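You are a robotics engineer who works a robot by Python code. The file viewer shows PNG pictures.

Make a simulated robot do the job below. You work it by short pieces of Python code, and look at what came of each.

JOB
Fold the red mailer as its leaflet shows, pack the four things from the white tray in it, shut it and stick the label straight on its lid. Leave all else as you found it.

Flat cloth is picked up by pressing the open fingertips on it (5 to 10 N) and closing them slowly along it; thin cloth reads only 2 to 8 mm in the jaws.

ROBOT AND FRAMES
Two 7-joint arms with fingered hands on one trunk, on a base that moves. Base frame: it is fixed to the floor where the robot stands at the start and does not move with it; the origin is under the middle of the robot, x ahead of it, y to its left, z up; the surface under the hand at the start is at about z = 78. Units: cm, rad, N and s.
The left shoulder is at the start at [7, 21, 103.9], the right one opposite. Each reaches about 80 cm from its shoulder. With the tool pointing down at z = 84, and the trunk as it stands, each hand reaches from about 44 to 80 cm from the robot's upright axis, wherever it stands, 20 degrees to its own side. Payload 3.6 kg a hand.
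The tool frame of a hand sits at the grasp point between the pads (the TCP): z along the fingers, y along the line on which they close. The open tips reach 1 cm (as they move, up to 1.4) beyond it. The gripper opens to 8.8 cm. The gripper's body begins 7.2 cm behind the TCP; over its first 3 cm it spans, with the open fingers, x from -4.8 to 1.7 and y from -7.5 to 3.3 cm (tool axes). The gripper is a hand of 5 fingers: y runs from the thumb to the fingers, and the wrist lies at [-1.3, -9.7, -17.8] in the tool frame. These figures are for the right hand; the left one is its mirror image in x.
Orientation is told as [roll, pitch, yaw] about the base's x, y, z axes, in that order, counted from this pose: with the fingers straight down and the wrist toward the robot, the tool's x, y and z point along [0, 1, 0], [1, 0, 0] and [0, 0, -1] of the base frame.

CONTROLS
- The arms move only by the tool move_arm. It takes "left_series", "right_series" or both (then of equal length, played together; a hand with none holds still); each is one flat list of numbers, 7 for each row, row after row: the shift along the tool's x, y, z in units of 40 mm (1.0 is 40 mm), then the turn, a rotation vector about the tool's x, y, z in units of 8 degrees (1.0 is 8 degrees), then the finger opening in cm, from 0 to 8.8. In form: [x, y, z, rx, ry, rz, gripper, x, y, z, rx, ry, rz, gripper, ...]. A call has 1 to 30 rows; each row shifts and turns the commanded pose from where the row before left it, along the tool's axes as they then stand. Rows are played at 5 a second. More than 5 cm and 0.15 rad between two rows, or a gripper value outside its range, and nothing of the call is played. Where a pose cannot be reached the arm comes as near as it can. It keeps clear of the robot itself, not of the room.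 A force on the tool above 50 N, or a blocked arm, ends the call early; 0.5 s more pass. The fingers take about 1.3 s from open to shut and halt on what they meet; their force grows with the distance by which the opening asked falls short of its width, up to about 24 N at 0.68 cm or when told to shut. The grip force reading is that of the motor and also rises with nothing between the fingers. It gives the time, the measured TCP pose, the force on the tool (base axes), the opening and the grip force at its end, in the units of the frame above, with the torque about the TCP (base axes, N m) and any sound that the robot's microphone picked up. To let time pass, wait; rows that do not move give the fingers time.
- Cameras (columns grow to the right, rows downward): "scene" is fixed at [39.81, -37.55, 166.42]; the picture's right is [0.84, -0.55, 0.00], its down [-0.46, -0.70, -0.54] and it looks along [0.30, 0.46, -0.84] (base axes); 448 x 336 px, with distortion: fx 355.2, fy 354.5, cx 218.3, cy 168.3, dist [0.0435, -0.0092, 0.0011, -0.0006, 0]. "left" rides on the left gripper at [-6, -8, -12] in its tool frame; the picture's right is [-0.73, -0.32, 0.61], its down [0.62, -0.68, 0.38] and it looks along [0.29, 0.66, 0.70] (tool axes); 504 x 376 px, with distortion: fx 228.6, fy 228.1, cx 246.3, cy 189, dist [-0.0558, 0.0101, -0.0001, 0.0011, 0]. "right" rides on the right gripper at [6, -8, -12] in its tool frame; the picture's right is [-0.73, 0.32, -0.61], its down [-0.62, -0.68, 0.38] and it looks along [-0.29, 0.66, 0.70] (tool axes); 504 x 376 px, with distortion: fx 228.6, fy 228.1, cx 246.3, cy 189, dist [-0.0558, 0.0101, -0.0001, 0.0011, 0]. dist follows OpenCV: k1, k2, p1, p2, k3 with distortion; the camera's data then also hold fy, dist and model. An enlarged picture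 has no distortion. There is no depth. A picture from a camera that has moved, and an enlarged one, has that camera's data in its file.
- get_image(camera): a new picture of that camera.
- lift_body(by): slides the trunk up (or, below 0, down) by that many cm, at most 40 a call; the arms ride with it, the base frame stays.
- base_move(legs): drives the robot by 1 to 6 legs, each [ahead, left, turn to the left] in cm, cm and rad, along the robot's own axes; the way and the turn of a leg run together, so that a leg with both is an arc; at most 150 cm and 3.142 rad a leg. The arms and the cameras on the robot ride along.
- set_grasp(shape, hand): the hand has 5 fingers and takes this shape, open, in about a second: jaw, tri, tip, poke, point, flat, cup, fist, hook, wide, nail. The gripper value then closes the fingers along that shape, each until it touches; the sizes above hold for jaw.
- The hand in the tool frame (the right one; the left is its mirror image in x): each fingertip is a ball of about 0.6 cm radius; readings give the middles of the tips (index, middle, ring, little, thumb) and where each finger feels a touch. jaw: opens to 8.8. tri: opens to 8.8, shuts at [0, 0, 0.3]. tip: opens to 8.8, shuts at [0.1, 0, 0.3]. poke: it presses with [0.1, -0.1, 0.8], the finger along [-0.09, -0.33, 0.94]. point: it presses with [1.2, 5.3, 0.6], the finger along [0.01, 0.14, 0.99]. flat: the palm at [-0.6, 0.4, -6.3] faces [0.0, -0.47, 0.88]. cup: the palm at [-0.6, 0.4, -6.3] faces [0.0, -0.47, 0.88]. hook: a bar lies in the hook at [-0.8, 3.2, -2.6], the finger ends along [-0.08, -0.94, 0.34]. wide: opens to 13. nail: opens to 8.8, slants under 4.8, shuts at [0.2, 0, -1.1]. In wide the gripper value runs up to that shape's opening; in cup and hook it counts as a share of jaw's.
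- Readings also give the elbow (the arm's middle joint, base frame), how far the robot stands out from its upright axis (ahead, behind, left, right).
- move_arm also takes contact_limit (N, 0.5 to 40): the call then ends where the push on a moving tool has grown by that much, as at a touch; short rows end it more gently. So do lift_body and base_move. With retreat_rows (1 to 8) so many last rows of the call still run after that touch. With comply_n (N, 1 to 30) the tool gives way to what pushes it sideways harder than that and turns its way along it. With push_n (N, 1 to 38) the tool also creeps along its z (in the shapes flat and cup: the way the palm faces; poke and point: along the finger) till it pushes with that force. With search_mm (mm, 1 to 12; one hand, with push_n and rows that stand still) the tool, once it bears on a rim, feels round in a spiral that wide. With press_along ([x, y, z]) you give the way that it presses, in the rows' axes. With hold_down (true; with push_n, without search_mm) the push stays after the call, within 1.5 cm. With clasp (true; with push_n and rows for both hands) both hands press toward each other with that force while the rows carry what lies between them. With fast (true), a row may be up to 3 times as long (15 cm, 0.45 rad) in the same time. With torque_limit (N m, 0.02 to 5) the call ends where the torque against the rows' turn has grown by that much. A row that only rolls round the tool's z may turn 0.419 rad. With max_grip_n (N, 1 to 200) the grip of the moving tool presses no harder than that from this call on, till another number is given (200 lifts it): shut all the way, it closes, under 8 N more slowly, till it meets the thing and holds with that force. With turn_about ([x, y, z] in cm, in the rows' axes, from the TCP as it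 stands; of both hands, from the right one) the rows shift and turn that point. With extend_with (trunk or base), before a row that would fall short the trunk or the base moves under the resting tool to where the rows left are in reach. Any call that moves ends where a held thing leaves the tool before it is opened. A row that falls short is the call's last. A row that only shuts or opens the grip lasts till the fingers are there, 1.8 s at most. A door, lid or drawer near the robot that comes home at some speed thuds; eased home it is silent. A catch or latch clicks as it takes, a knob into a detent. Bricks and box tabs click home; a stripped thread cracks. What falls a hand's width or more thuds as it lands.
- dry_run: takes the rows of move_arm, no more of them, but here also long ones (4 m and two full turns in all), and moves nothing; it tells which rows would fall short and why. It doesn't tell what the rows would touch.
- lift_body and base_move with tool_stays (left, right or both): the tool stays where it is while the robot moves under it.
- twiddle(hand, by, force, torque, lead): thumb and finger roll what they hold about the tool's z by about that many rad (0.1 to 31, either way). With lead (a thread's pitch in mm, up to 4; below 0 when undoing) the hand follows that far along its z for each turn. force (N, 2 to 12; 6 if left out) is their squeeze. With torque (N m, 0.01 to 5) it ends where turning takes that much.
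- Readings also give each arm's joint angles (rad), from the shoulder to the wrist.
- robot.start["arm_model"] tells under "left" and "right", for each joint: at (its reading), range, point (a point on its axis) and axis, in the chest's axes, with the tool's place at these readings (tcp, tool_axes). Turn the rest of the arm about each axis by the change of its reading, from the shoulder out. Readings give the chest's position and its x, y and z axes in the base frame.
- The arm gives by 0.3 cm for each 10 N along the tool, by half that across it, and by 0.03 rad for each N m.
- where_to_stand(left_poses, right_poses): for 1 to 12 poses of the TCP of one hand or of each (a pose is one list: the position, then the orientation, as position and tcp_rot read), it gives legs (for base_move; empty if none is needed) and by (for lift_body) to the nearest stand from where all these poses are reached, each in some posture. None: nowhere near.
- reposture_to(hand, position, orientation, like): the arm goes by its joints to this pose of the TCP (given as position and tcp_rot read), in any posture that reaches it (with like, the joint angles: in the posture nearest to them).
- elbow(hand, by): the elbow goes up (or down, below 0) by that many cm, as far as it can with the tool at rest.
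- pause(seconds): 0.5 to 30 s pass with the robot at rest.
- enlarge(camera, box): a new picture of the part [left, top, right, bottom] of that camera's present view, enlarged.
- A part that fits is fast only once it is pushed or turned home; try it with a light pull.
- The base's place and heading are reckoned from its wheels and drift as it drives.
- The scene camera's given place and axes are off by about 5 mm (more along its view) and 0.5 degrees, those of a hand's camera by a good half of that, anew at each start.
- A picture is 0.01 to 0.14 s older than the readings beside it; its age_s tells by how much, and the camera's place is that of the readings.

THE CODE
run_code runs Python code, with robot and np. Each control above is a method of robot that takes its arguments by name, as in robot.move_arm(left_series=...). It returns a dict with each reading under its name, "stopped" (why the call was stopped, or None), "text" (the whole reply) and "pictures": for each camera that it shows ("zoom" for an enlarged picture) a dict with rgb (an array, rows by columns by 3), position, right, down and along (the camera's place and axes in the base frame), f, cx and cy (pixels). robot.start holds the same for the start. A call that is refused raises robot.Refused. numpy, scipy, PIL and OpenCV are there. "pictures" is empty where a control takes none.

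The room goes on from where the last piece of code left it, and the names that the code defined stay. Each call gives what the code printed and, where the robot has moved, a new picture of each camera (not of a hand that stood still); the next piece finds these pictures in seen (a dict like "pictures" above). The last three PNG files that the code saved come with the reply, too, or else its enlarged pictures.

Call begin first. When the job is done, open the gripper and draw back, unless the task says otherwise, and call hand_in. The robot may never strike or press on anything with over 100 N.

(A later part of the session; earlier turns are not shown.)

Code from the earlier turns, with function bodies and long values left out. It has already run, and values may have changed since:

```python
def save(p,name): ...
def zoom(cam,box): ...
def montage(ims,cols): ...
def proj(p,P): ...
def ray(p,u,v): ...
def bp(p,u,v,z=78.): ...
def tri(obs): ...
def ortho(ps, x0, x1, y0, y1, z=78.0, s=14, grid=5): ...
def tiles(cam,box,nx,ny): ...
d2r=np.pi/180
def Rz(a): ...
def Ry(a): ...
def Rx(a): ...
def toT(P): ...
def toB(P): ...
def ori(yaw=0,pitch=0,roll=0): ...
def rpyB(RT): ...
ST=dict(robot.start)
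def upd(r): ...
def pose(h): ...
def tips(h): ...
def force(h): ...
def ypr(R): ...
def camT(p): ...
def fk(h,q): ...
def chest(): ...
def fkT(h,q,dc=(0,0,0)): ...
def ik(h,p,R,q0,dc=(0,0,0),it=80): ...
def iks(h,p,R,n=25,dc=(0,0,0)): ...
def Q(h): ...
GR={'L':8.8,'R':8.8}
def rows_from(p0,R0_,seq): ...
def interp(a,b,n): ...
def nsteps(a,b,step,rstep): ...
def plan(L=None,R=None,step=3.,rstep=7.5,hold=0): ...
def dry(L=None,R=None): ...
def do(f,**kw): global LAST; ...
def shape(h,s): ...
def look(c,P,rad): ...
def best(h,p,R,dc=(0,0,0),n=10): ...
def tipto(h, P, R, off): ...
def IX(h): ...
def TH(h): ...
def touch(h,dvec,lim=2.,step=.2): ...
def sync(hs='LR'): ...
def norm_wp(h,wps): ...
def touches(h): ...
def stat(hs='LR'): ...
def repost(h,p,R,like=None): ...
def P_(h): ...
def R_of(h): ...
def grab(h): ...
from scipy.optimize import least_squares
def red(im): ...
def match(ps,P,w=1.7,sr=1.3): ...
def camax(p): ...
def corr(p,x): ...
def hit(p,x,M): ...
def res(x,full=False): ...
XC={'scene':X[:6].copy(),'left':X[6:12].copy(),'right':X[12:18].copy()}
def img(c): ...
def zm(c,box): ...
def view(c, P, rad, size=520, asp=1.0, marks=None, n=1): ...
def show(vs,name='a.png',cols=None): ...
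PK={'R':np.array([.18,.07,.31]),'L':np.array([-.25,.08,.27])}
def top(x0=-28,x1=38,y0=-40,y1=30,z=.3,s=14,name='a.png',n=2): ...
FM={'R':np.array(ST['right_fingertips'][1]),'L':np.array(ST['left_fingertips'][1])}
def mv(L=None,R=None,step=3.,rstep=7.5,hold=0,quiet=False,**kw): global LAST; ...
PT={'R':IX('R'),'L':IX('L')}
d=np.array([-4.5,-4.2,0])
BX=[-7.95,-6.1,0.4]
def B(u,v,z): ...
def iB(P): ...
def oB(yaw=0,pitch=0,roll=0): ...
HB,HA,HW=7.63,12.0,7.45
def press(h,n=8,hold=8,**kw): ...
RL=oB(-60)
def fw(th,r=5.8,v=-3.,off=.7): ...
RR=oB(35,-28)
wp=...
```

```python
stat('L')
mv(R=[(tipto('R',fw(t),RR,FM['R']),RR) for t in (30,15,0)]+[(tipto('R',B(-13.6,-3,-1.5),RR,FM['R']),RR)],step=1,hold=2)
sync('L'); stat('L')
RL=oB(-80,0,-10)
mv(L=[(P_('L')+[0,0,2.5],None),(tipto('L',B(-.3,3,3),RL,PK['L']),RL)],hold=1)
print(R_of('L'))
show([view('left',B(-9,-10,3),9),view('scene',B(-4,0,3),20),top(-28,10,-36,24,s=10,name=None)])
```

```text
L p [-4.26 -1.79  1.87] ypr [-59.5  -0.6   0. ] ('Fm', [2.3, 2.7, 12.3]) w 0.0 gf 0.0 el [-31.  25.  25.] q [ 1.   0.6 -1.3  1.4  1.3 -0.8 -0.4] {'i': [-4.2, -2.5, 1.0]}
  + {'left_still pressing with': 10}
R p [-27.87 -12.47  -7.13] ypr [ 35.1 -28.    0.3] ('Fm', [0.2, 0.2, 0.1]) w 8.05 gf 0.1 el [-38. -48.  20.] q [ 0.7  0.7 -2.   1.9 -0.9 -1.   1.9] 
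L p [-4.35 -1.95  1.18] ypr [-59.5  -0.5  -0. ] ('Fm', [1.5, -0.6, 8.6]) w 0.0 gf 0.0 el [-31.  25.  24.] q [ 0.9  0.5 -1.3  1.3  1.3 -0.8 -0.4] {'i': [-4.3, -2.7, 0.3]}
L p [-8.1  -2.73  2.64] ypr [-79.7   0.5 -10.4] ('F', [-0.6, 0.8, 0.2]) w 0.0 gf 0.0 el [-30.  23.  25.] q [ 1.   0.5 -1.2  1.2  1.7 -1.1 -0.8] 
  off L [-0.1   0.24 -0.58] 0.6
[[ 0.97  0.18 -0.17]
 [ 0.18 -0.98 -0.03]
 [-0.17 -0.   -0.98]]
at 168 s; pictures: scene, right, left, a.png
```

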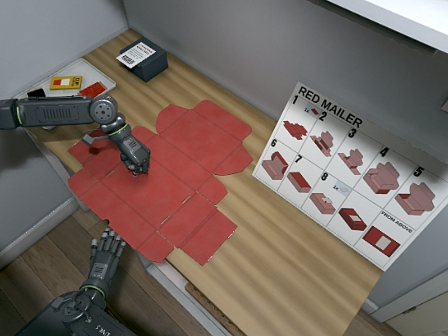

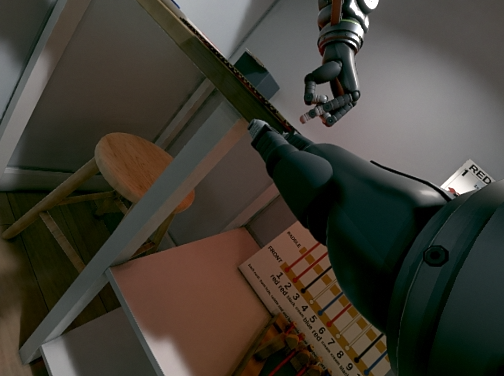

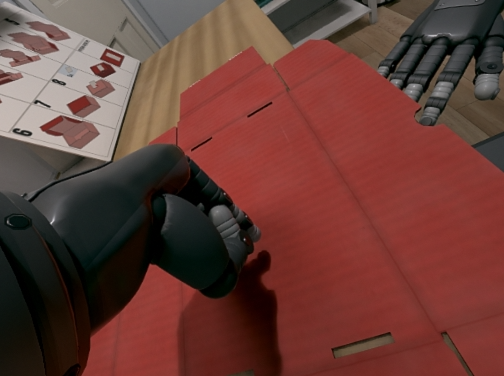

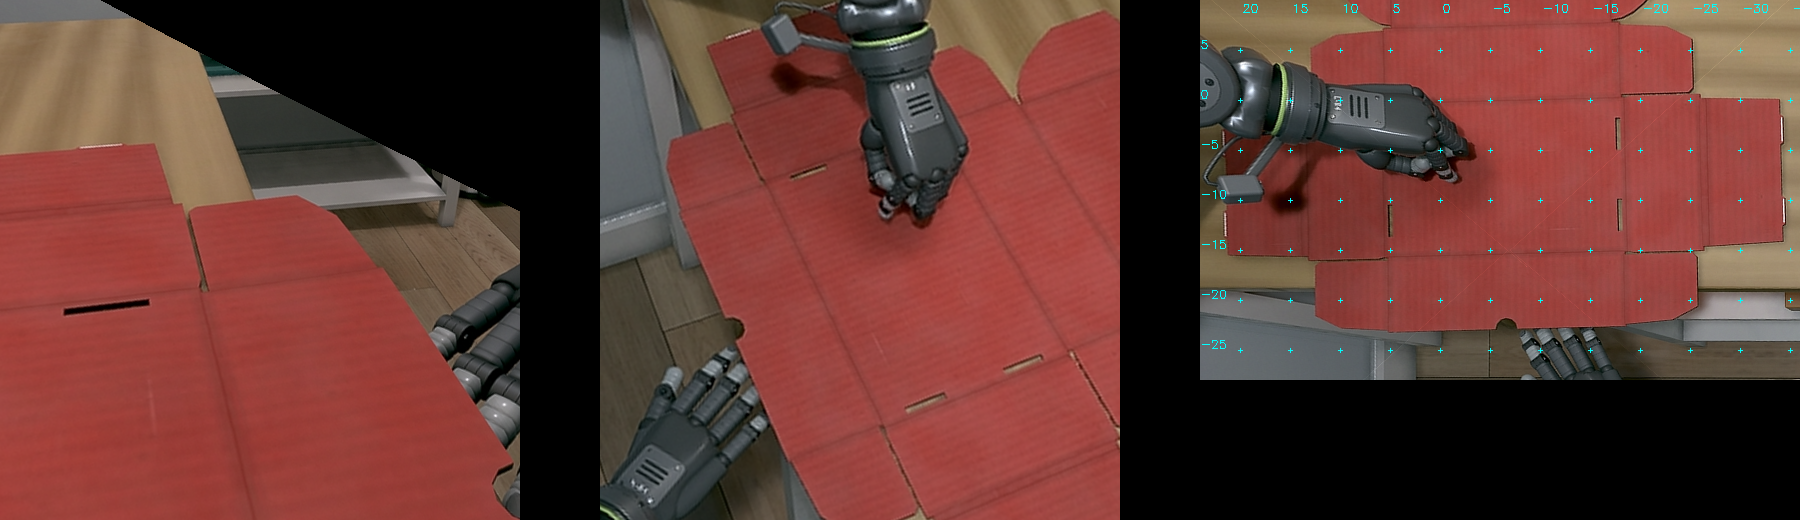

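```python
sync('L'); BX=[-7.65,-6.4,1.5]
mv(L=(tipto('L',B(-.3,0,1.4),RL,PK['L']),RL),hold=1,quiet=True)
press('L',14,hold=12,hold_down=True)
RR=oB(35,-28)
mv(R=(tipto('R',B(-13.6,1,-1.5),RR,FM['R']),RR),quiet=True)
for t in (15,30,45,60,75,90):
    mv(R=(tipto('R',fw(t,v=1),RR,FM['R']),RR),step=.7,hold=4)
stat('L')
show([view('left',B(-9,-4,3),9),view('right',B(-9,0,3),9),view('scene',B(-4,0,3),20)])
```

```text
+ {'left_still pressing with': 14}
L p [-7.75 -6.54  1.02] ypr [-79.7  -0.4 -10.1] ('Fm', [-0.6, -1.5, 12.4]) w 0.0 gf 0.0 el [-30.  20.  24.] q [ 1.   0.4 -1.2  1.1  1.6 -1.1 -0.9] {'i': [-7.7, -6.6, 0.2]}
  + {'left_still pressing with': 14}
  + {'left_still pressing with': 14}
R p [-27.47  -9.26  -4.62] ypr [ 36.3 -28.    0.5] ('Fm', [-0.8, -1.0, -3.4]) w 8.05 gf 0.0 el [-36. -46.  19.] q [ 0.7  0.6 -2.   2.  -0.8 -1.   1.8] {'m': [-22.0, -6.4, 1.8], 'l': [-22.4, -11.2, 1.9]}
  + {'left_still pressing with': 14}
R p [-26.94  -9.05  -3.05] ypr [ 36.2 -27.6   0.5] ('Fm', [-1.5, -1.2, -5.6]) w 8.05 gf 0.1 el [-36. -47.  20.] q [ 0.8  0.6 -2.   2.  -0.7 -1.   1.7] {'m': [-20.3, -5.9, 3.3]}
  + {'left_still pressing with': 14}
R p [-26.39  -9.15  -1.93] ypr [ 36.4 -27.6   0.3] ('Fm', [-2.4, -1.2, -4.7]) w 8.05 gf 0.1 el [-35. -47.  21.] q [ 0.8  0.6 -2.   2.1 -0.7 -1.   1.7] {'m': [-19.5, -5.4, 4.0], 'r': [-19.1, -7.6, 3.6]}
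  + {'left_still pressing with': 14}
R p [-25.25  -9.06  -0.68] ypr [ 36.4 -28.3   0.2] ('Fm', [-3.3, -0.0, -2.4]) w 8.05 gf 0.1 el [-35. -47.  21.] q [ 0.8  0.6 -2.   2.1 -0.7 -1.   1.7] {'r': [-17.9, -7.4, 5.1]}
  + {'left_still pressing with': 14}
R p [-23.86  -8.95   0.26] ypr [ 36.5 -28.1   0.2] ('Fm', [-3.0, 0.5, -1.9]) w 8.05 gf 0.0 el [-35. -47.  22.] q [ 0.9  0.7 -1.9  2.1 -0.6 -1.   1.7] {'r': [-16.5, -7.3, 5.9]}
  + {'left_still pressing with': 14}
R p [-22.39  -8.9    0.48] ypr [ 36.5 -28.2   0.1] ('Fm', [-3.7, 0.4, -1.6]) w 8.05 gf 0.0 el [-34. -47.  23.] q [ 0.9  0.6 -1.9  2.1 -0.6 -1.   1.7] {'r': [-15.0, -7.3, 6.4]}
L p [-7.68 -6.52  0.63] ypr [-79.7  -0.2 -10.1] ('Fm', [-0.5, 0.1, 15.0]) w 0.0 gf 0.1 el [-29.  19.  24.] q [ 1.   0.4 -1.2  1.1  1.6 -1.1 -0.9] {'i': [-7.9, -5.6, 0.4]}
at 185 s; pictures: scene, right, left, a.png
```

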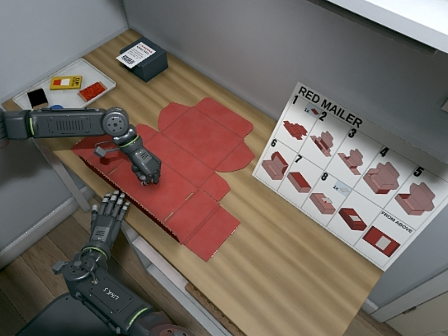

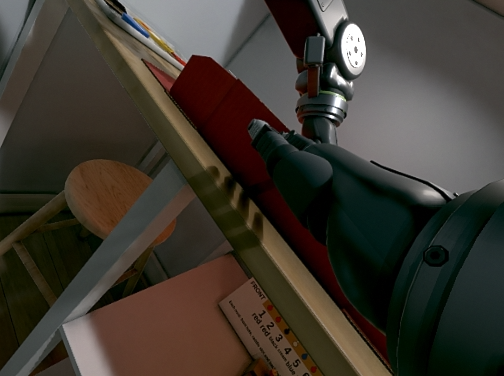

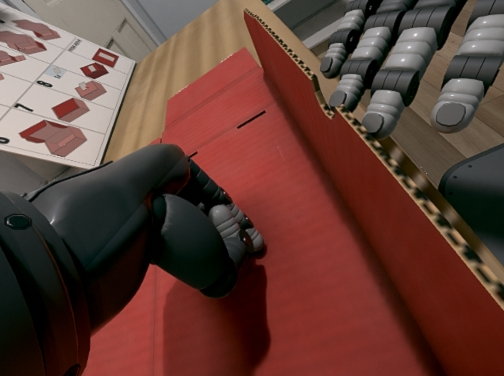

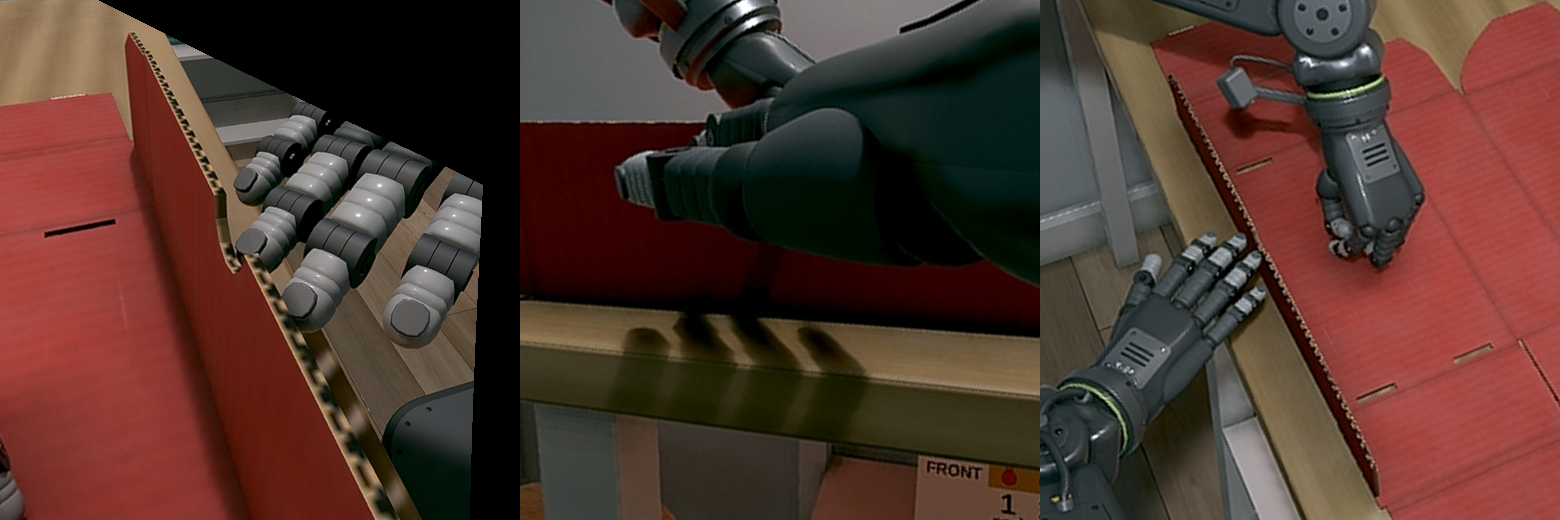

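```python
RR=oB(35,-20)
for t in (100,112,125):
    mv(R=(tipto('R',fw(t,r=5.2,v=-1),RR,FM['R']),RR),step=.6,hold=4)
stat('L')
v1=view('left',B(-6,-10,4),8); v2=view('scene',B(-4,0,3),20)
mv(R=[(tipto('R',fw(t,r=5.2,v=-1),RR,FM['R']),RR) for t in (110,90,70)]+[(tipto('R',B(-15,-1,5),RR,FM['R']),RR)],step=1,hold=4)
v3=view('left',B(-6,-10,4),8); v4=view('scene',B(-4,0,3),20)
show([v1,v2,v3,v4],cols=2)
```

```text
+ {'left_still pressing with': 14}
R p [-21.96 -11.34   1.1 ] ypr [ 36.5 -20.7  -0.1] ('Fm', [-3.5, 0.6, 0.8]) w 8.05 gf 0.0 el [-33. -49.  25.] q [ 1.   0.7 -1.9  2.1 -0.3 -0.9  1.6] {'r': [-14.0, -9.6, 6.1]}
  + {'left_still pressing with': 14}
R p [-20.94 -11.59   0.96] ypr [ 36.7 -20.7  -0.2] ('Fm', [-3.4, -0.6, 0.7]) w 8.05 gf 0.0 el [-33. -48.  26.] q [ 1.   0.7 -1.9  2.1 -0.3 -0.9  1.6] {'r': [-13.0, -9.6, 5.9]}
  + {'left_still pressing with': 14}
R p [-19.83 -11.41   0.64] ypr [ 36.8 -20.8  -0.3] ('Fm', [-3.0, -0.0, 1.0]) w 8.05 gf 0.1 el [-32. -49.  26.] q [ 1.   0.7 -1.9  2.1 -0.3 -0.9  1.6] {'r': [-12.1, -9.5, 5.6]}
L p [-7.66 -6.57  0.61] ypr [-79.7  -0.2 -10.1] ('Fm', [-0.9, 0.3, 14.8]) w 0.0 gf 0.0 el [-29.  19.  24.] q [ 1.   0.4 -1.2  1.1  1.6 -1.1 -0.9] {'i': [-8.0, -5.5, 0.3]}
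  + {'left_still pressing with': 14}
R p [-29.57 -11.59   0.71] ypr [ 36.6 -20.1  -0.1] ('Fm', [-0.0, 0.3, 0.1]) w 8.05 gf 0.0 el [-35. -49.  23.] q [ 0.9  0.7 -2.   2.3 -0.5 -1.1  1.6]
at 195 s; pictures: scene, right, a.png
```

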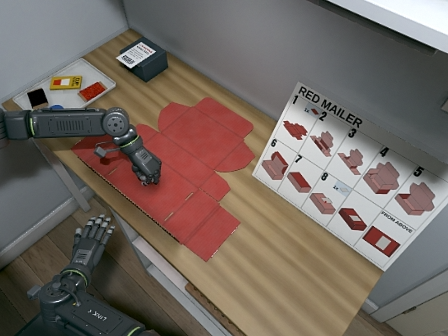

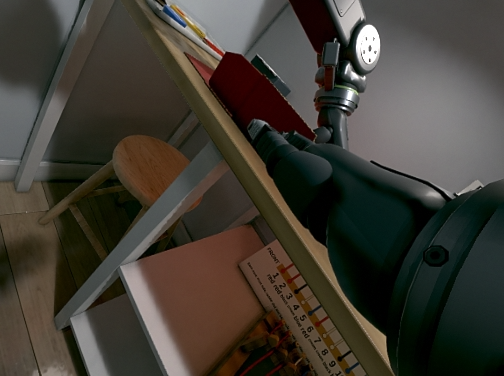

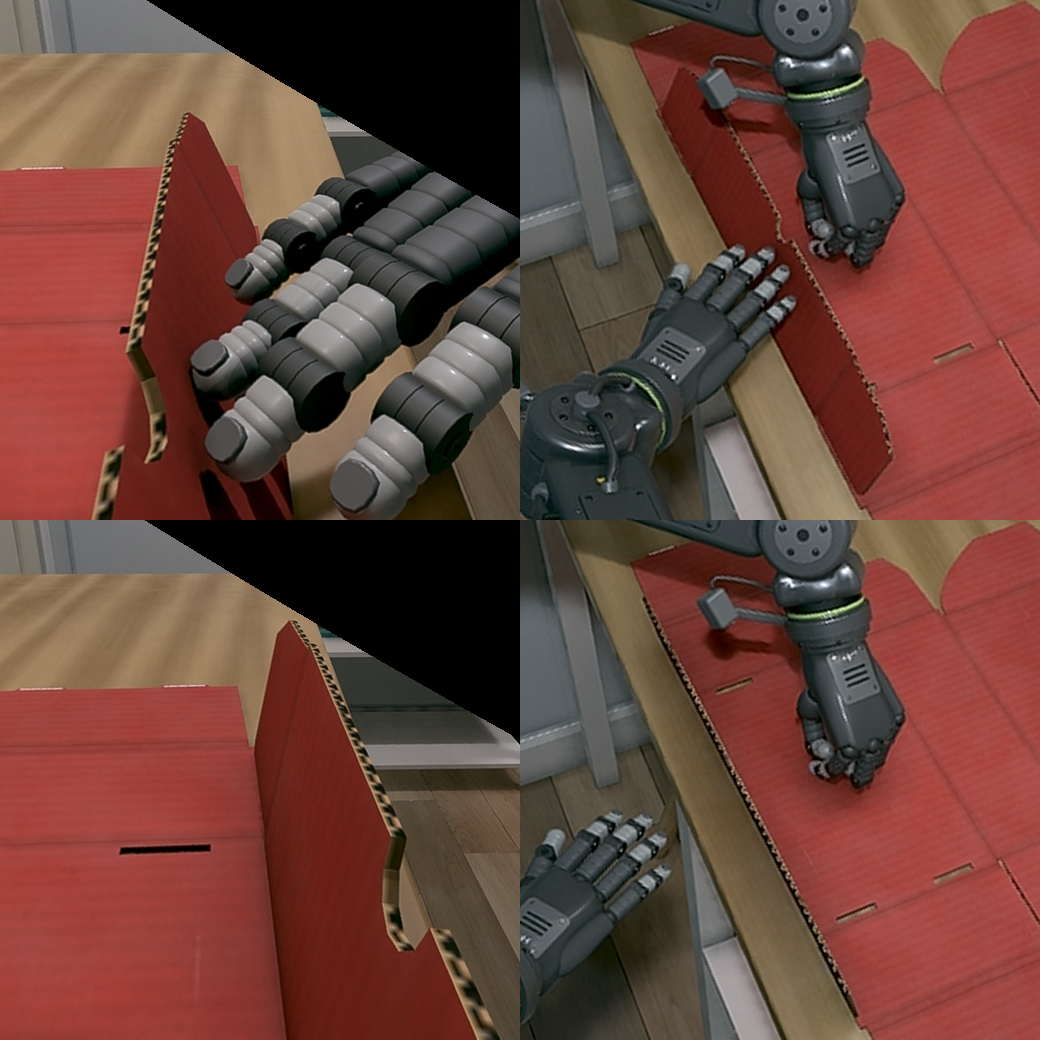

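```python
ANG=dict(F=77,K=0,FL=0,FR=0,KL=0,KR=0,SL=0,SR=0,TL=0,TR=0,IL=0,IR=0,LID=0,DL=0,DR=0,TK=0)
ZH=.2
def child(fr,o,d,ang):
    # fr=(origin,ex,ey,n); o: 2D origin in parent, d: 2D outward dir; returns frame with ex outward, ey along hinge, n inner normal
    O,ex,ey,n=fr; O2=O+o[0]*ex+o[1]*ey; dd=d[0]*ex+d[1]*ey; hh=np.cross(n,dd); a=ang*d2r
    return (O2,dd*np.cos(a)+n*np.sin(a),hh,n*np.cos(a)-dd*np.sin(a))
def frames(A=None,bx=None,tilt=None):
    A={**ANG,**(A or {})}; bx=bx or BX; Rb=Rz(bx[2]); O=np.array([bx[0],bx[1],ZH])
    if tilt is not None: O,Rb=tilt(O,Rb)
    F={'base':(O,Rb[:,0],Rb[:,1],Rb[:,2])}
    F['F']=child(F['base'],(-HB,0),(-1,0),A['F']); F['K']=child(F['base'],(HB,0),(1,0),A['K'])
    F['FL']=child(F['F'],(0,-11.75),(0,-1),A['FL']); F['FR']=child(F['F'],(0,11.75),(0,1),A['FR'])
    F['KL']=child(F['K'],(0,11.75),(0,1),A['KL']); F['KR']=child(F['K'],(0,-11.75),(0,-1),A['KR'])
    for s,n in((1,'L'),(-1,'R')):
        F['S'+n]=child(F['base'],(0,s*HA),(0,s),A['S'+n]); F['T'+n]=child(F['S'+n],(7.5,0),(1,0),A['T'+n]); F['I'+n]=child(F['T'+n],(.6,0),(1,0),A['I'+n])
    F['LID']=child(F['K'],(HW,0),(1,0),A['LID']); F['TK']=child(F['LID'],(14.85,0),(1,0),A['TK'])
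    F['DL']=child(F['LID'],(0,10.95),(0,1),A['DL']); F['DR']=child(F['LID'],(0,-10.95),(0,-1),A['DR'])
    return F
ear=[(0,.25),(6.75,.25),(7.15,.6),(7.15,5.55),(4.6,6.85),(0,7.2)]
dust=[(0,.2),(1.3,.5),(3.1,1.7),(4.8,3.6),(6.55,6.5),(6.55,11.85),(0,14.1)]
neg=lambda P:[(a,-b) for a,b in P]
POLY={'base':[(-HB,-HA),(HB,-HA),(HB,HA),(-HB,HA)],
 'F':[(0,-11.75),(HW,-11.75),(HW,-1.1),(6.7,-.8),(6.35,0),(6.7,.8),(HW,1.1),(HW,11.75),(0,11.75)],'K':[(0,-11.75),(HW,-11.75),(HW,11.75),(0,11.75)],
 'FL':ear,'FR':neg(ear),'KL':neg(ear),'KR':ear,'DL':neg(dust),'DR':dust,
 'LID':[(0,-10.95),(14.85,-10.95),(14.85,10.95),(0,10.95)],'TK':[(0,-10.45),(4.6,-10.45),(6.2,-9.8),(6.85,-8.2),(6.85,8.2),(6.2,9.8),(4.6,10.45),(0,10.45)]}
for n in 'LR':
    POLY['S'+n]=[(0,-7.75),(7.5,-7.75),(7.5,7.75),(0,7.75)]; POLY['T'+n]=[(0,-7.35),(.6,-7.35),(.6,7.35),(0,7.35)]
    POLY['I'+n]=[(0,-7.35),(7.3,-7.05),(7.3,-5.5),(7.6,-5.4),(7.6,-2.7),(7.3,-2.6),(7.3,2.6),(7.6,2.7),(7.6,5.4),(7.3,5.5),(7.3,7.05),(0,7.35)]
def PP(k,a,b,c=0,A=None,F=None):
    O,ex,ey,n=(F or frames(A))[k]; return O+a*ex+b*ey+c*n
def overlay(v,keys=None,A=None,col=(0,255,0),F=None):
    F=F or frames(A); im=v['rgb'].copy()
    segs=[]
    for k in keys or POLY:
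        segs.append(np.array([PP(k,a,b,F=F) for a,b in POLY[k]]))
        if k=='base':
            for su in(-1,1):
                for sv in(-1,1): segs.append(np.array([PP(k,su*a,sv*b,.1,F=F) for a,b in[(2.45,11.2),(5.65,11.2),(5.65,11.65),(2.45,11.65)]]))
    for P in segs:
        for i in range(len(P)):
            n=max(2,int(np.linalg.norm(P[i]-P[i-1])*3))
            for x,y in proj(v,np.linspace(P[i-1],P[i],n)):
                if 0<=x<im.shape[1]-1 and 0<=y<im.shape[0]-1: im[int(y):int(y)+2,int(x):int(x)+2]=col
    return im
show([overlay(v1,A=dict(F=115)),overlay(v2,A=dict(F=115)),overlay(v3),overlay(v4)],cols=2)
top(-28,32,-38,24,s=14,name='b.png');
```

```text
at 195 s; pictures: a.png, b.png
```

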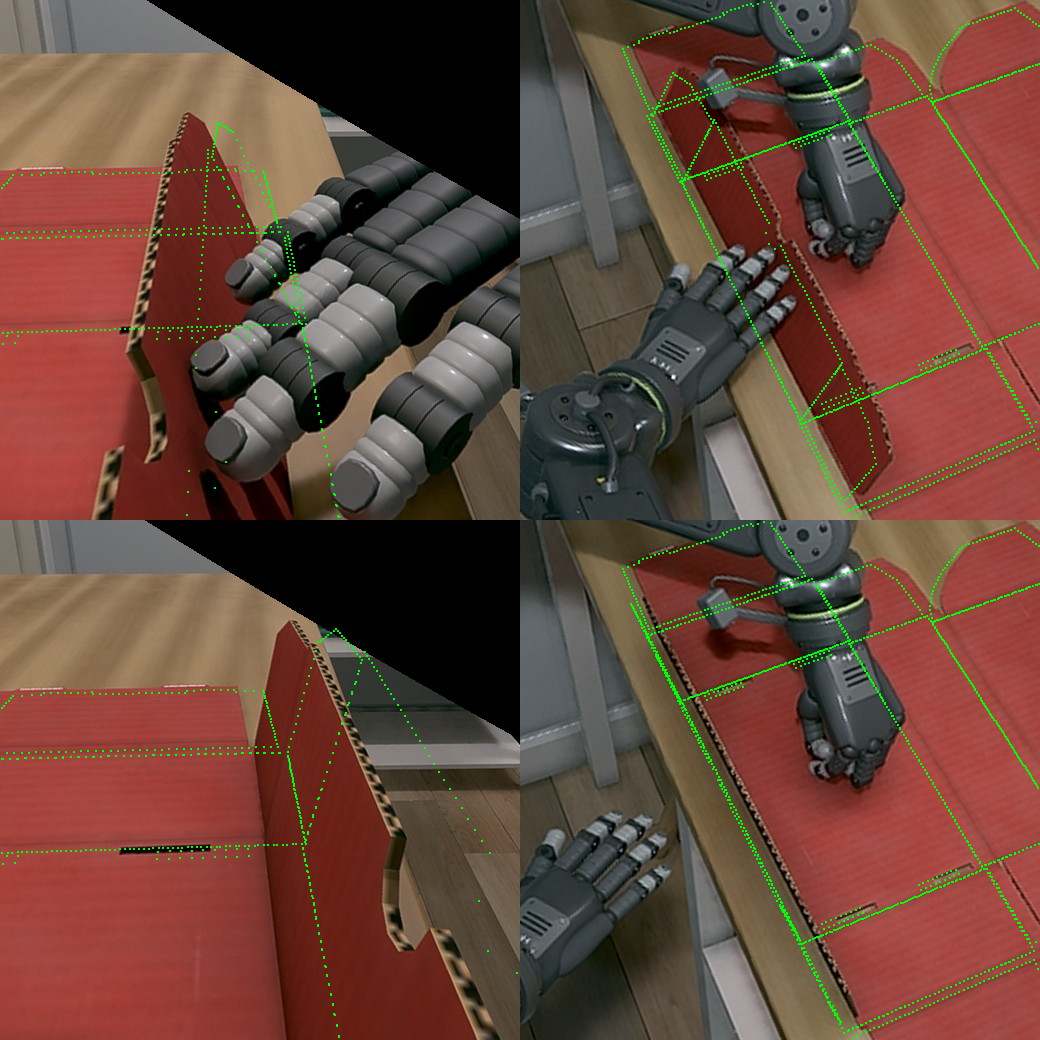

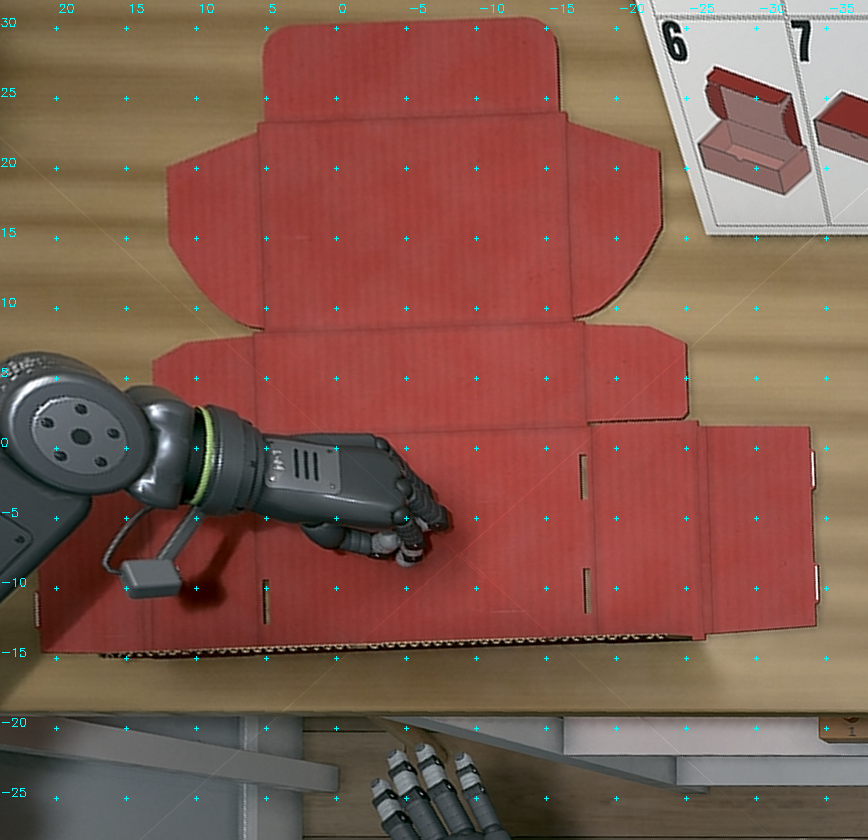

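```python
def fit(picks,free,pose_free=False,setit=True):
    x0=[ANG[k] for k in free]+(list(BX) if pose_free else [])
    def f(x):
        A=dict(zip(free,x)); F=frames(A,list(x[len(free):]) if pose_free else None); out=[]
        for v,k,ab,uv in picks:
            P=PP(k,*ab,F=F); o,d=ray(v,*uv); out+=list(np.cross(P-o,d))
        return np.r_[out,(np.array(x)-x0)*1e-3]
    s=least_squares(f,x0); print('fit',dict(zip(free,s.x.round(1).tolist())),s.x[len(free):],'res',np.linalg.norm(s.fun[:3*len(picks)].reshape(-1,3),axis=1))
    if setit:
        ANG.update(dict(zip(free,s.x.tolist())))
        if pose_free: BX[:]=s.x[len(free):].tolist()
BX=[-6.45,-6.35,1.85]
fit([(v1,'F',(HW,1.1),(134,350)),(v1,'F',(HW,-1.1),(115,450))],['F'])
fit([(v3,'F',(HW,1.1),(398,315)),(v3,'F',(HW,-1.1),(438,412))],['F'])
show([overlay(v3),overlay(v4)],cols=2)
```

```text
fit {'F': 112.6} [] res [0.22 0.22]
fit {'F': 79.5} [] res [0.26 0.19]
at 195 s; pictures: a.png
```

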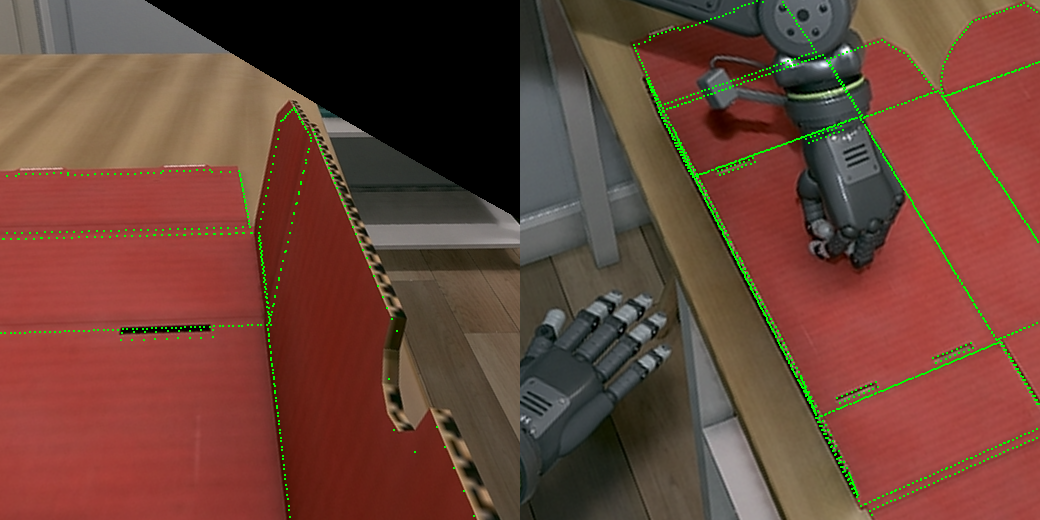

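```python
ZH=.33
def lift(h,d=2.5,**kw):
    mv(**{h:(P_(h)+np.array([0,0,d]),None)},hold=2,quiet=True,**kw); sync(h)
sync('L'); lift('L',3)
RL=oB(-80,0,-10)
mv(L=[(tipto('L',B(1.2,-1,3),RL,PK['L']),RL),(tipto('L',B(1.2,-1,1.3),RL,PK['L']),RL)],hold=1,quiet=True)
press('L',18,hold=10,hold_down=True)
RR=oB(35,-15)
mv(R=[(tipto('R',fw(t,r=5.2,v=-1.2),RR,FM['R']),RR) for t in (60,80,95,110,120,129)],step=1,hold=2)
v1=view('left',B(-6,-10,4),8)
mv(R=[(tipto('R',fw(t,r=5.2,v=-1.2),RR,FM['R']),RR) for t in (110,90,70)]+[(tipto('R',B(-15,-1,5),RR,FM['R']),RR)],step=1.5,hold=4)
v3=view('left',B(-6,-10,4),8)
show([overlay(v1,['base','F','FR'],A=dict(F=126)),overlay(v3,['base','F','FR'],A=dict(F=90))],cols=2)
```

```text
off L [-0.14  0.2  -0.53] 0.1
  + {'left_still pressing with': 18}
L p [-4.9  -7.29  1.06] ypr [-78.1  -0.3  -9.7] ('Fm', [-0.7, -2.3, 15.1]) w 0.0 gf 0.0 el [-28.  17.  25.] q [ 1.   0.3 -1.2  0.9  1.6 -1.1 -0.9] {'i': [-4.9, -7.4, 0.3]}
  + {'left_still pressing with': 18}
R p [-18.63 -11.77   1.1 ] ypr [ 37.  -15.5  -0.2] ('Fm', [-4.6, 0.1, 0.5]) w 8.05 gf 0.1 el [-31. -48.  27.] q [ 1.1  0.7 -1.9  2.  -0.1 -0.9  1.5] {'r': [-10.5, -9.4, 5.3]}
  + {'left_still pressing with': 18}
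R p [-28.85 -11.98   1.41] ypr [ 36.6 -15.1   0.1] ('Fm', [-0.1, 0.3, -0.1]) w 8.05 gf 0.1 el [-34. -49.  24.] q [ 0.9  0.7 -2.   2.3 -0.3 -1.1  1.5]
at 206 s; pictures: scene, right, left, a.png
```

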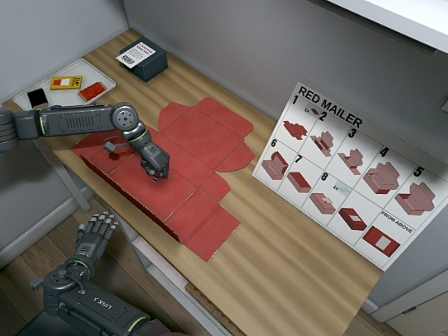

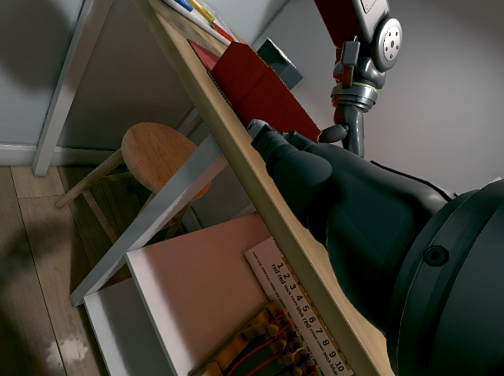

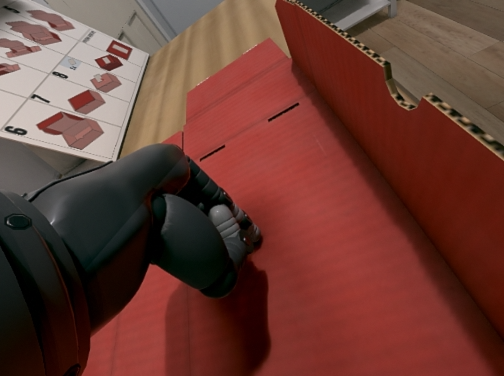

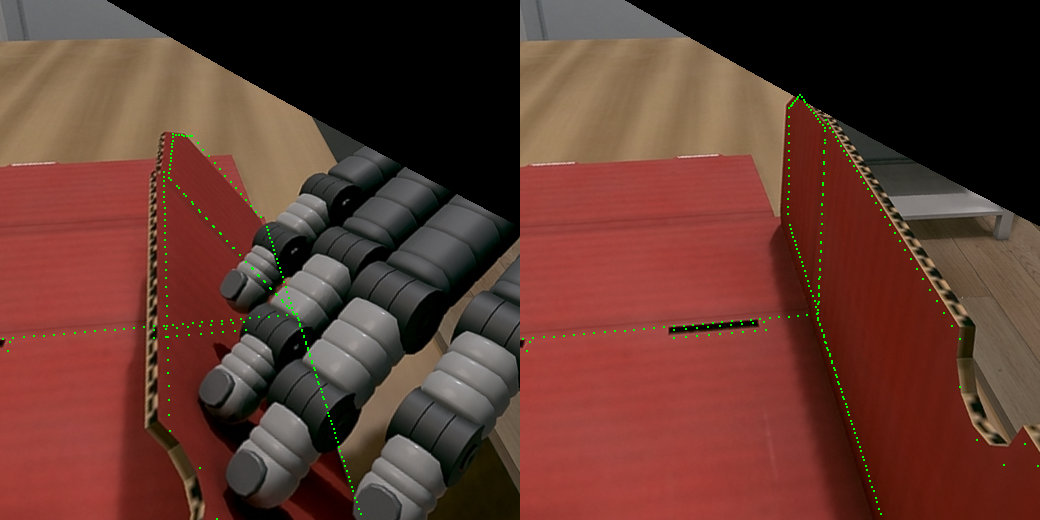

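```python
ANG['F']=90
sync('L'); lift('L',8)
def near(h,p,R,dc,q0=None):
    b=best(h,p,R,dc,n=8); return None if b is None else (round(float(b[0]),2),b[1].round(1).tolist(),b[2].round(0).tolist())
tests=[('L',[-16,1.5,6],ori(0,-15)),('L',[-16,1.5,18],ori(0,-15)),('L',[-4,-6,1],ori(-50)),
 ('R',tipto('R',[13.6,-15,1],ori(55,-15),FM['R']),ori(55,-15)),('R',tipto('R',[3,-15,14],ori(70,-20),FM['R']),ori(70,-20)),
 ('R',tipto('R',[17,0,20],ori(10,0),PT['R']),ori(10,0)),('R',tipto('R',[-14,0,18],ori(30,0),PT['R']),ori(30,0))]
for dc in [(0,0,0),(0,0,-10),(6,0,0),(6,0,-8)]:
    print(dc)
    for h,p,R in tests: print('  ',h,np.array(p),ypr(R).round(0),near(h,p,R,dc))
```

```text
off L [ 0.1   0.09 -0.88] 0.3
(0, 0, 0)
   L [-16.    1.5   6. ] [  0. -15.   0.] (0.15, [-0.0, 0.3, -0.5, 2.2, -0.2, -1.3, 0.5], [-53.0, 17.0, 10.0])
   L [-16.    1.5  18. ] [  0. -15.   0.] (0.07, [2.0, 0.6, -2.3, 2.4, 0.5, -1.3, 2.1], [-29.0, 28.0, 48.0])
   L [-4 -6  1] [-50.   0.   0.] (0.83, [1.2, 0.5, -1.7, 1.3, 1.2, -0.6, 0.1], [-27.0, 22.0, 30.0])
   R [  8.13 -21.12  -2.86] [ 55. -15.  -0.] None
   R [ -0.57 -21.98   9.44] [ 70. -20.   0.] (0.79, [1.3, 0.7, -1.7, 1.2, -0.6, 0.6, 1.7], [-29.0, -49.0, 33.0])
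   R [12.4  -1.94 20.24] [10.  0.  0.] None
   R [-17.66  -3.4   18.24] [30.  0.  0.] (0.45, [2.0, 0.2, -2.1, 2.1, 1.0, -0.9, 1.7], [-25.0, -34.0, 51.0])
(0, 0, -10)
   L [-16.    1.5   6. ] [  0. -15.   0.] (0.05, [1.9, 0.6, -2.3, 2.4, 0.4, -1.4, 2.1], [-29.0, 28.0, 36.0])
   L [-16.    1.5  18. ] [  0. -15.   0.] (0.06, [2.2, 0.7, -2.1, 2.5, 0.9, -1.3, 1.8], [-33.0, 30.0, 42.0])
   L [-4 -6  1] [-50.   0.   0.] (0.67, [1.4, 0.5, -1.7, 1.5, 1.3, -0.7, 0.2], [-27.0, 25.0, 25.0])
   R [  8.13 -21.12  -2.86] [ 55. -15.  -0.] (0.72, [1.2, 0.4, -1.4, 0.8, 2.1, -0.7, -1.1], [-26.0, -40.0, 20.0])
   R [ -0.57 -21.98   9.44] [ 70. -20.   0.] (0.72, [1.5, 0.8, -1.7, 1.4, -0.7, 0.7, 2.0], [-30.0, -51.0, 28.0])
   R [12.4  -1.94 20.24] [10.  0.  0.] None
   R [-17.66  -3.4   18.24] [30.  0.  0.] (0.47, [2.2, 0.3, -2.0, 2.0, 1.4, -0.9, 1.4], [-29.0, -36.0, 47.0])
(6, 0, 0)
   L [-16.    1.5   6. ] [  0. -15.   0.] (0.14, [-0.2, 0.3, -0.5, 2.4, -0.4, -1.2, 0.5], [-53.0, 17.0, 10.0])
   L [-16.    1.5  18. ] [  0. -15.   0.] None
   L [-4 -6  1] [-50.   0.   0.] (0.78, [1.2, 0.6, -1.7, 1.6, 0.9, -0.6, 0.4], [-23.0, 26.0, 29.0])
   R [  8.13 -21.12  -2.86] [ 55. -15.  -0.] (0.86, [0.9, 0.5, -1.2, 0.9, 2.0, -0.6, -1.1], [-24.0, -42.0, 23.0])
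   R [ -0.57 -21.98   9.44] [ 70. -20.   0.] (0.79, [1.3, 0.9, -1.8, 1.6, -0.7, 0.5, 1.9], [-26.0, -53.0, 34.0])
   R [12.4  -1.94 20.24] [10.  0.  0.] (0.33, [1.5, -0.1, -1.6, 0.8, 1.1, -1.1, 0.9], [-17.0, -26.0, 39.0])
   R [-17.66  -3.4   18.24] [30.  0.  0.] (0.27, [2.1, 0.1, -2.1, 2.2, 0.9, -1.0, 1.9], [-20.0, -32.0, 53.0])
(6, 0, -8)
   L [-16.    1.5   6. ] [  0. -15.   0.] None
   L [-16.    1.5  18. ] [  0. -15.   0.] None
   L [-4 -6  1] [-50.   0.   0.] (0.61, [1.3, 0.6, -1.6, 1.8, 1.0, -0.8, 0.4], [-23.0, 27.0, 24.0])
   R [  8.13 -21.12  -2.86] [ 55. -15.  -0.] (0.9, [1.1, 0.6, -1.4, 1.2, 1.9, -0.5, -0.8], [-24.0, -46.0, 20.0])
   R [ -0.57 -21.98   9.44] [ 70. -20.   0.] (0.83, [1.4, 0.9, -1.7, 1.7, -0.9, 0.6, 2.2], [-27.0, -54.0, 29.0])
   R [12.4  -1.94 20.24] [10.  0.  0.] (0.22, [1.7, -0.1, -1.5, 0.8, 1.2, -1.2, 0.8], [-18.0, -25.0, 35.0])
   R [-17.66  -3.4   18.24] [30.  0.  0.] (0.28, [2.3, 0.2, -2.0, 2.2, 1.2, -0.9, 1.7], [-23.0, -35.0, 50.0])
at 208 s; pictures: scene, left
```

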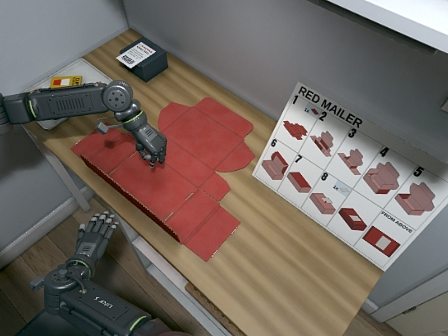

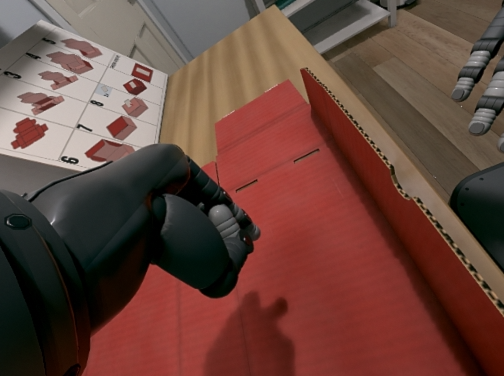

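```python
tests=[('L',[-15,1.5,z],ori(y,p,r)) for (y,p,r) in [(0,0,-40),(-15,0,-30),(0,10,-30),(0,0,-60)] for z in (6,18)]
for dc in [(5,0,0),(5,0,5)]:
    print(dc)
    for h,p,R in tests+[('R',tipto('R',[13.6,-15,1],ori(55,-15),FM['R']),ori(55,-15))]: print('  ',h,np.array(p),ypr(R).round(0),near(h,p,R,dc))
```

```text
(5, 0, 0)
   L [-15.    1.5   6. ] [  0.   0. -40.] (0.32, [-0.1, 0.7, -0.4, 2.2, 0.7, -0.8, 0.9], [-48.0, 31.0, 17.0])
   L [-15.    1.5  18. ] [  0.   0. -40.] (0.08, [0.1, 0.7, -0.2, 2.4, 0.8, -1.3, 1.0], [-44.0, 29.0, 16.0])
   L [-15.    1.5   6. ] [-15.   0. -30.] (0.36, [0.1, 0.8, -0.5, 2.2, 0.8, -1.0, 0.6], [-45.0, 31.0, 17.0])
   L [-15.    1.5  18. ] [-15.   0. -30.] (0.16, [0.6, 1.1, -0.7, 2.4, 1.0, -1.0, 1.0], [-39.0, 37.0, 27.0])
   L [-15.    1.5   6. ] [  0.  10. -30.] (0.32, [0.3, 0.9, -0.7, 2.2, 0.7, -1.0, 1.2], [-41.0, 34.0, 21.0])
   L [-15.    1.5  18. ] [  0.  10. -30.] (0.14, [0.7, 1.0, -0.8, 2.4, 1.0, -1.3, 1.4], [-36.0, 36.0, 27.0])
   L [-15.    1.5   6. ] [  0.   0. -60.] (0.48, [0.1, 1.0, -0.8, 2.0, 1.0, -0.2, 1.0], [-45.0, 36.0, 23.0])
   L [-15.    1.5  18. ] [  0.   0. -60.] (0.18, [-0.1, 0.4, 0.1, 2.3, 1.1, -1.2, 0.7], [-50.0, 22.0, 11.0])
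   R [  8.13 -21.12  -2.86] [ 55. -15.  -0.] (0.78, [0.9, 0.4, -1.2, 0.8, 2.0, -0.6, -1.2], [-25.0, -41.0, 23.0])
(5, 0, 5)
   L [-15.    1.5   6. ] [  0.   0. -40.] (0.46, [-0.1, 0.7, -0.5, 2.1, 0.6, -0.7, 0.9], [-48.0, 31.0, 21.0])
   L [-15.    1.5  18. ] [  0.   0. -40.] (0.16, [-0.0, 0.6, -0.2, 2.4, 0.7, -1.1, 0.9], [-47.0, 29.0, 20.0])
   L [-15.    1.5   6. ] [-15.   0. -30.] (0.49, [0.1, 0.8, -0.6, 2.0, 0.8, -0.8, 0.6], [-45.0, 32.0, 23.0])
   L [-15.    1.5  18. ] [-15.   0. -30.] (0.22, [0.2, 0.8, -0.4, 2.3, 0.9, -1.1, 0.7], [-42.0, 33.0, 24.0])
   L [-15.    1.5   6. ] [  0.  10. -30.] (0.44, [0.6, 1.0, -1.2, 2.1, 0.6, -0.8, 1.4], [-38.0, 35.0, 29.0])
   L [-15.    1.5  18. ] [  0.  10. -30.] (0.19, [0.4, 0.9, -0.7, 2.3, 0.8, -1.2, 1.3], [-39.0, 35.0, 28.0])
   L [-15.    1.5   6. ] [  0.   0. -60.] (0.64, [-0.2, 0.7, -0.4, 1.9, 1.4, -0.4, 0.3], [-50.0, 30.0, 20.0])
   L [-15.    1.5  18. ] [  0.   0. -60.] (0.29, [0.2, 1.1, -0.7, 2.2, 0.8, -0.3, 1.3], [-45.0, 38.0, 31.0])
   R [  8.13 -21.12  -2.86] [ 55. -15.  -0.] (0.35, [1.1, 0.2, -1.9, 0.4, -0.0, 0.6, 1.3], [-23.0, -35.0, 29.0])
at 208 s; pictures: none, as the robot has not moved
```

```python
mv(R=[(P_('R')+[0,-4,6],None),([-16,-30,12],ori(45,-15))],L=[(P_('L')+[0,3,4],None),([-12,6,16],ori(-30,0,-20))])
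r=do(robot.base_move,legs=[[5,0,0]]); sync(); stat(); print(ST['robot x, y, heading'],ST['stands out'])
shape('L','jaw'); sync('L')
def otop(c,x0,x1,y0,y1,z=.3,s=14,n=2):
    p=img(c); H,W=p['rgb'].shape[:2]
    g=np.array([[x,y,z] for x in np.linspace(x0,x1,12) for y in np.linspace(y0,y1,12)]); uv=proj(p,g)
    ok=((g-p['position'])@p['along']/np.linalg.norm(g-p['position'],axis=1)>.5); uv=np.clip(uv[ok],0,[W,H]); l,t=uv.min(0); r_,b=uv.max(0)
    return ortho([p]+[corr(camT(t_),XC[c]) for t_ in tiles(c,[l,t,r_,b],n,n)],x0,x1,y0,y1,z=z,s=s)
show([overlay(view(c,B(0,0,2),15),['base','F','K','SL','SR']) for c in('left','right','scene')])
```

```text
+ {'right hand out of reach, approached as far as the arm can': 'row 3 (row 3: joint 4 at its end (1 is at the shoulder); short by 0.5 cm and 0.0 rad)'}
L p [-4.95 -4.11 12.38] ypr [-78.2   0.1  -9.7] ('F', [0.4, -0.4, -0.3]) w 0.0 gf 0.0 el [-27.  22.  30.] q [ 1.2  0.5 -1.2  1.2  1.7 -1.2 -0.7] 
R p [-28.65 -15.57   7.04] ypr [ 36.6 -15.1   0.1] ('F', [0.8, 0.2, -0.4]) w 8.05 gf 0.0 el [-36. -53.  28.] q [ 1.1  0.9 -2.   2.5 -0.2 -1.1  1.4] 
  off L [  7.05 -10.11  -3.62] 49.3
L p [ 0.09 -4.03 12.42] ypr [-78.2   0.1  -9.6] ('F', [1.1, -0.1, 0.3]) w 0.0 gf 0.1 el [-23.  22.  30.] q [ 1.2  0.5 -1.2  1.2  1.7 -1.2 -0.7] 
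R p [-23.72 -15.45   7.06] ypr [ 36.8 -15.2   0.1] ('F', [-0.1, -0.3, -0.5]) w 8.05 gf 0.1 el [-31. -53.  29.] q [ 1.1  0.9 -2.   2.5 -0.2 -1.1  1.4] 
[4.84, 1.51, 0.277] [63.3, 26.7, 39.7, 50.5]
at 212 s; pictures: scene, right, left, a.png
```

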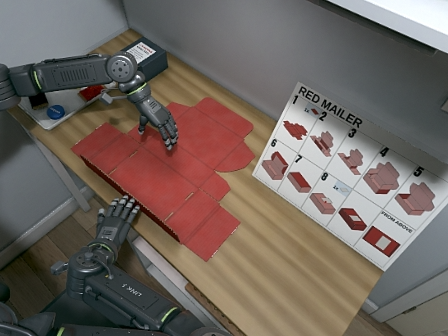

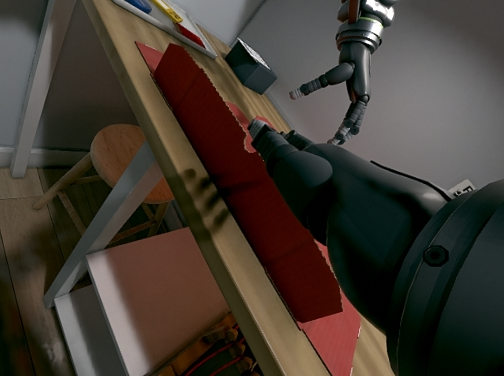

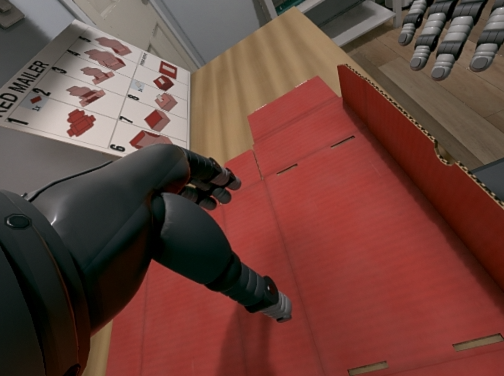

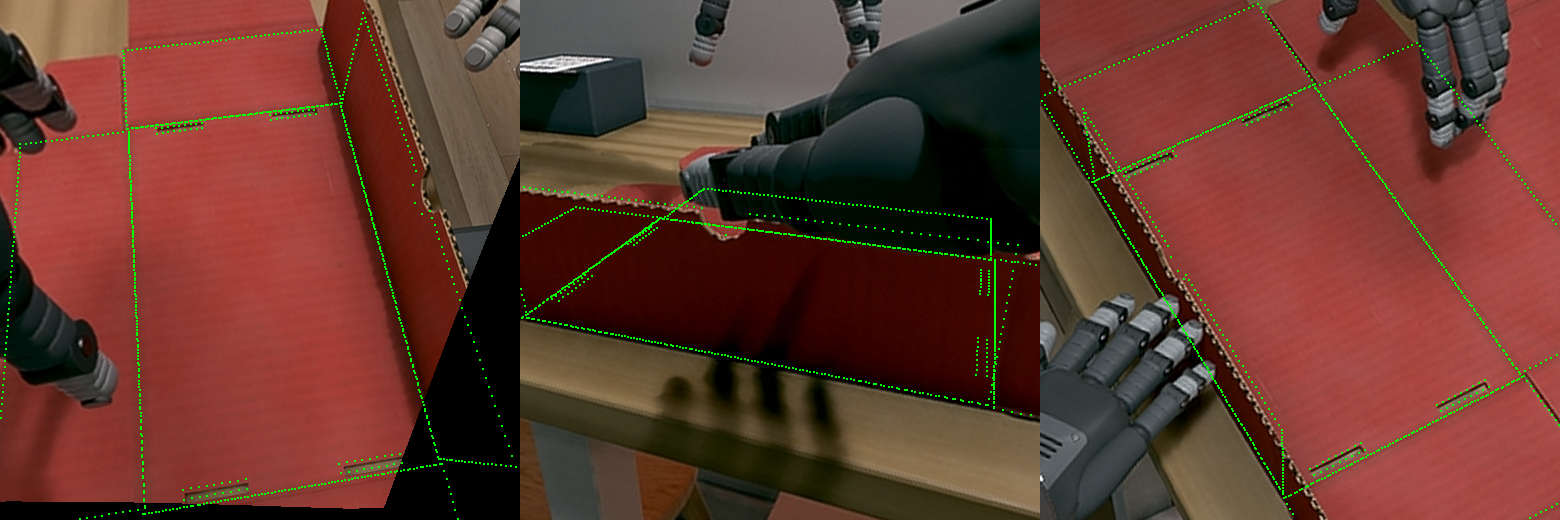

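```python
_mv=mv
class Halt(Exception): pass
def mv(L=None,R=None,ok=False,**kw):
    r=_mv(L=L,R=R,**kw)
    if not ok and (r.get('short') or (r['stopped'] and 'contact_limit' not in kw)): raise Halt('halted')
    return r
mv(R=[([-18,-17,10],ori(40,-15)),([-6,-26,10],ori(55,-15))])
RL=oB(0,0,-40)
g=B(-HB-.3,4.5,5.6)
mv(L=[([-8,0,16],ori(-40,0,-25)),(g+[0,0,9],RL,5.)],hold=3)
v=[view(c,B(-HB,3,6),9) for c in('left','right','scene')]
show([overlay(x,['base','F']) for x in v]); print(iB(tips('L')))
```

```text
R p [ -5.86 -26.16   9.91] ypr [ 55.1 -15.    0.1] ('F', [-0.9, -0.6, 0.5]) w 8.05 gf 0.1 el [-29. -55.  43.] q [ 1.9  0.9 -2.5  1.9  0.7  0.   0.8] 
L p [-14.48  -2.17  14.62] ypr [  1.6   0.  -40. ] ('Fm', [-0.3, 0.4, 0.1]) w 4.86 gf 0.1 el [-38.  36.  26.] q [ 0.6  1.  -1.   2.4  0.5 -0.9  1.6] 
[[ -5.02   3.88  14.72]
 [ -4.91   4.82  13.84]
 [ -4.68   6.15  13.14]
 [ -4.57   7.87  13.12]
 [-10.88   4.24  14.4 ]]
at 218 s; pictures: scene, right, left, a.png
```

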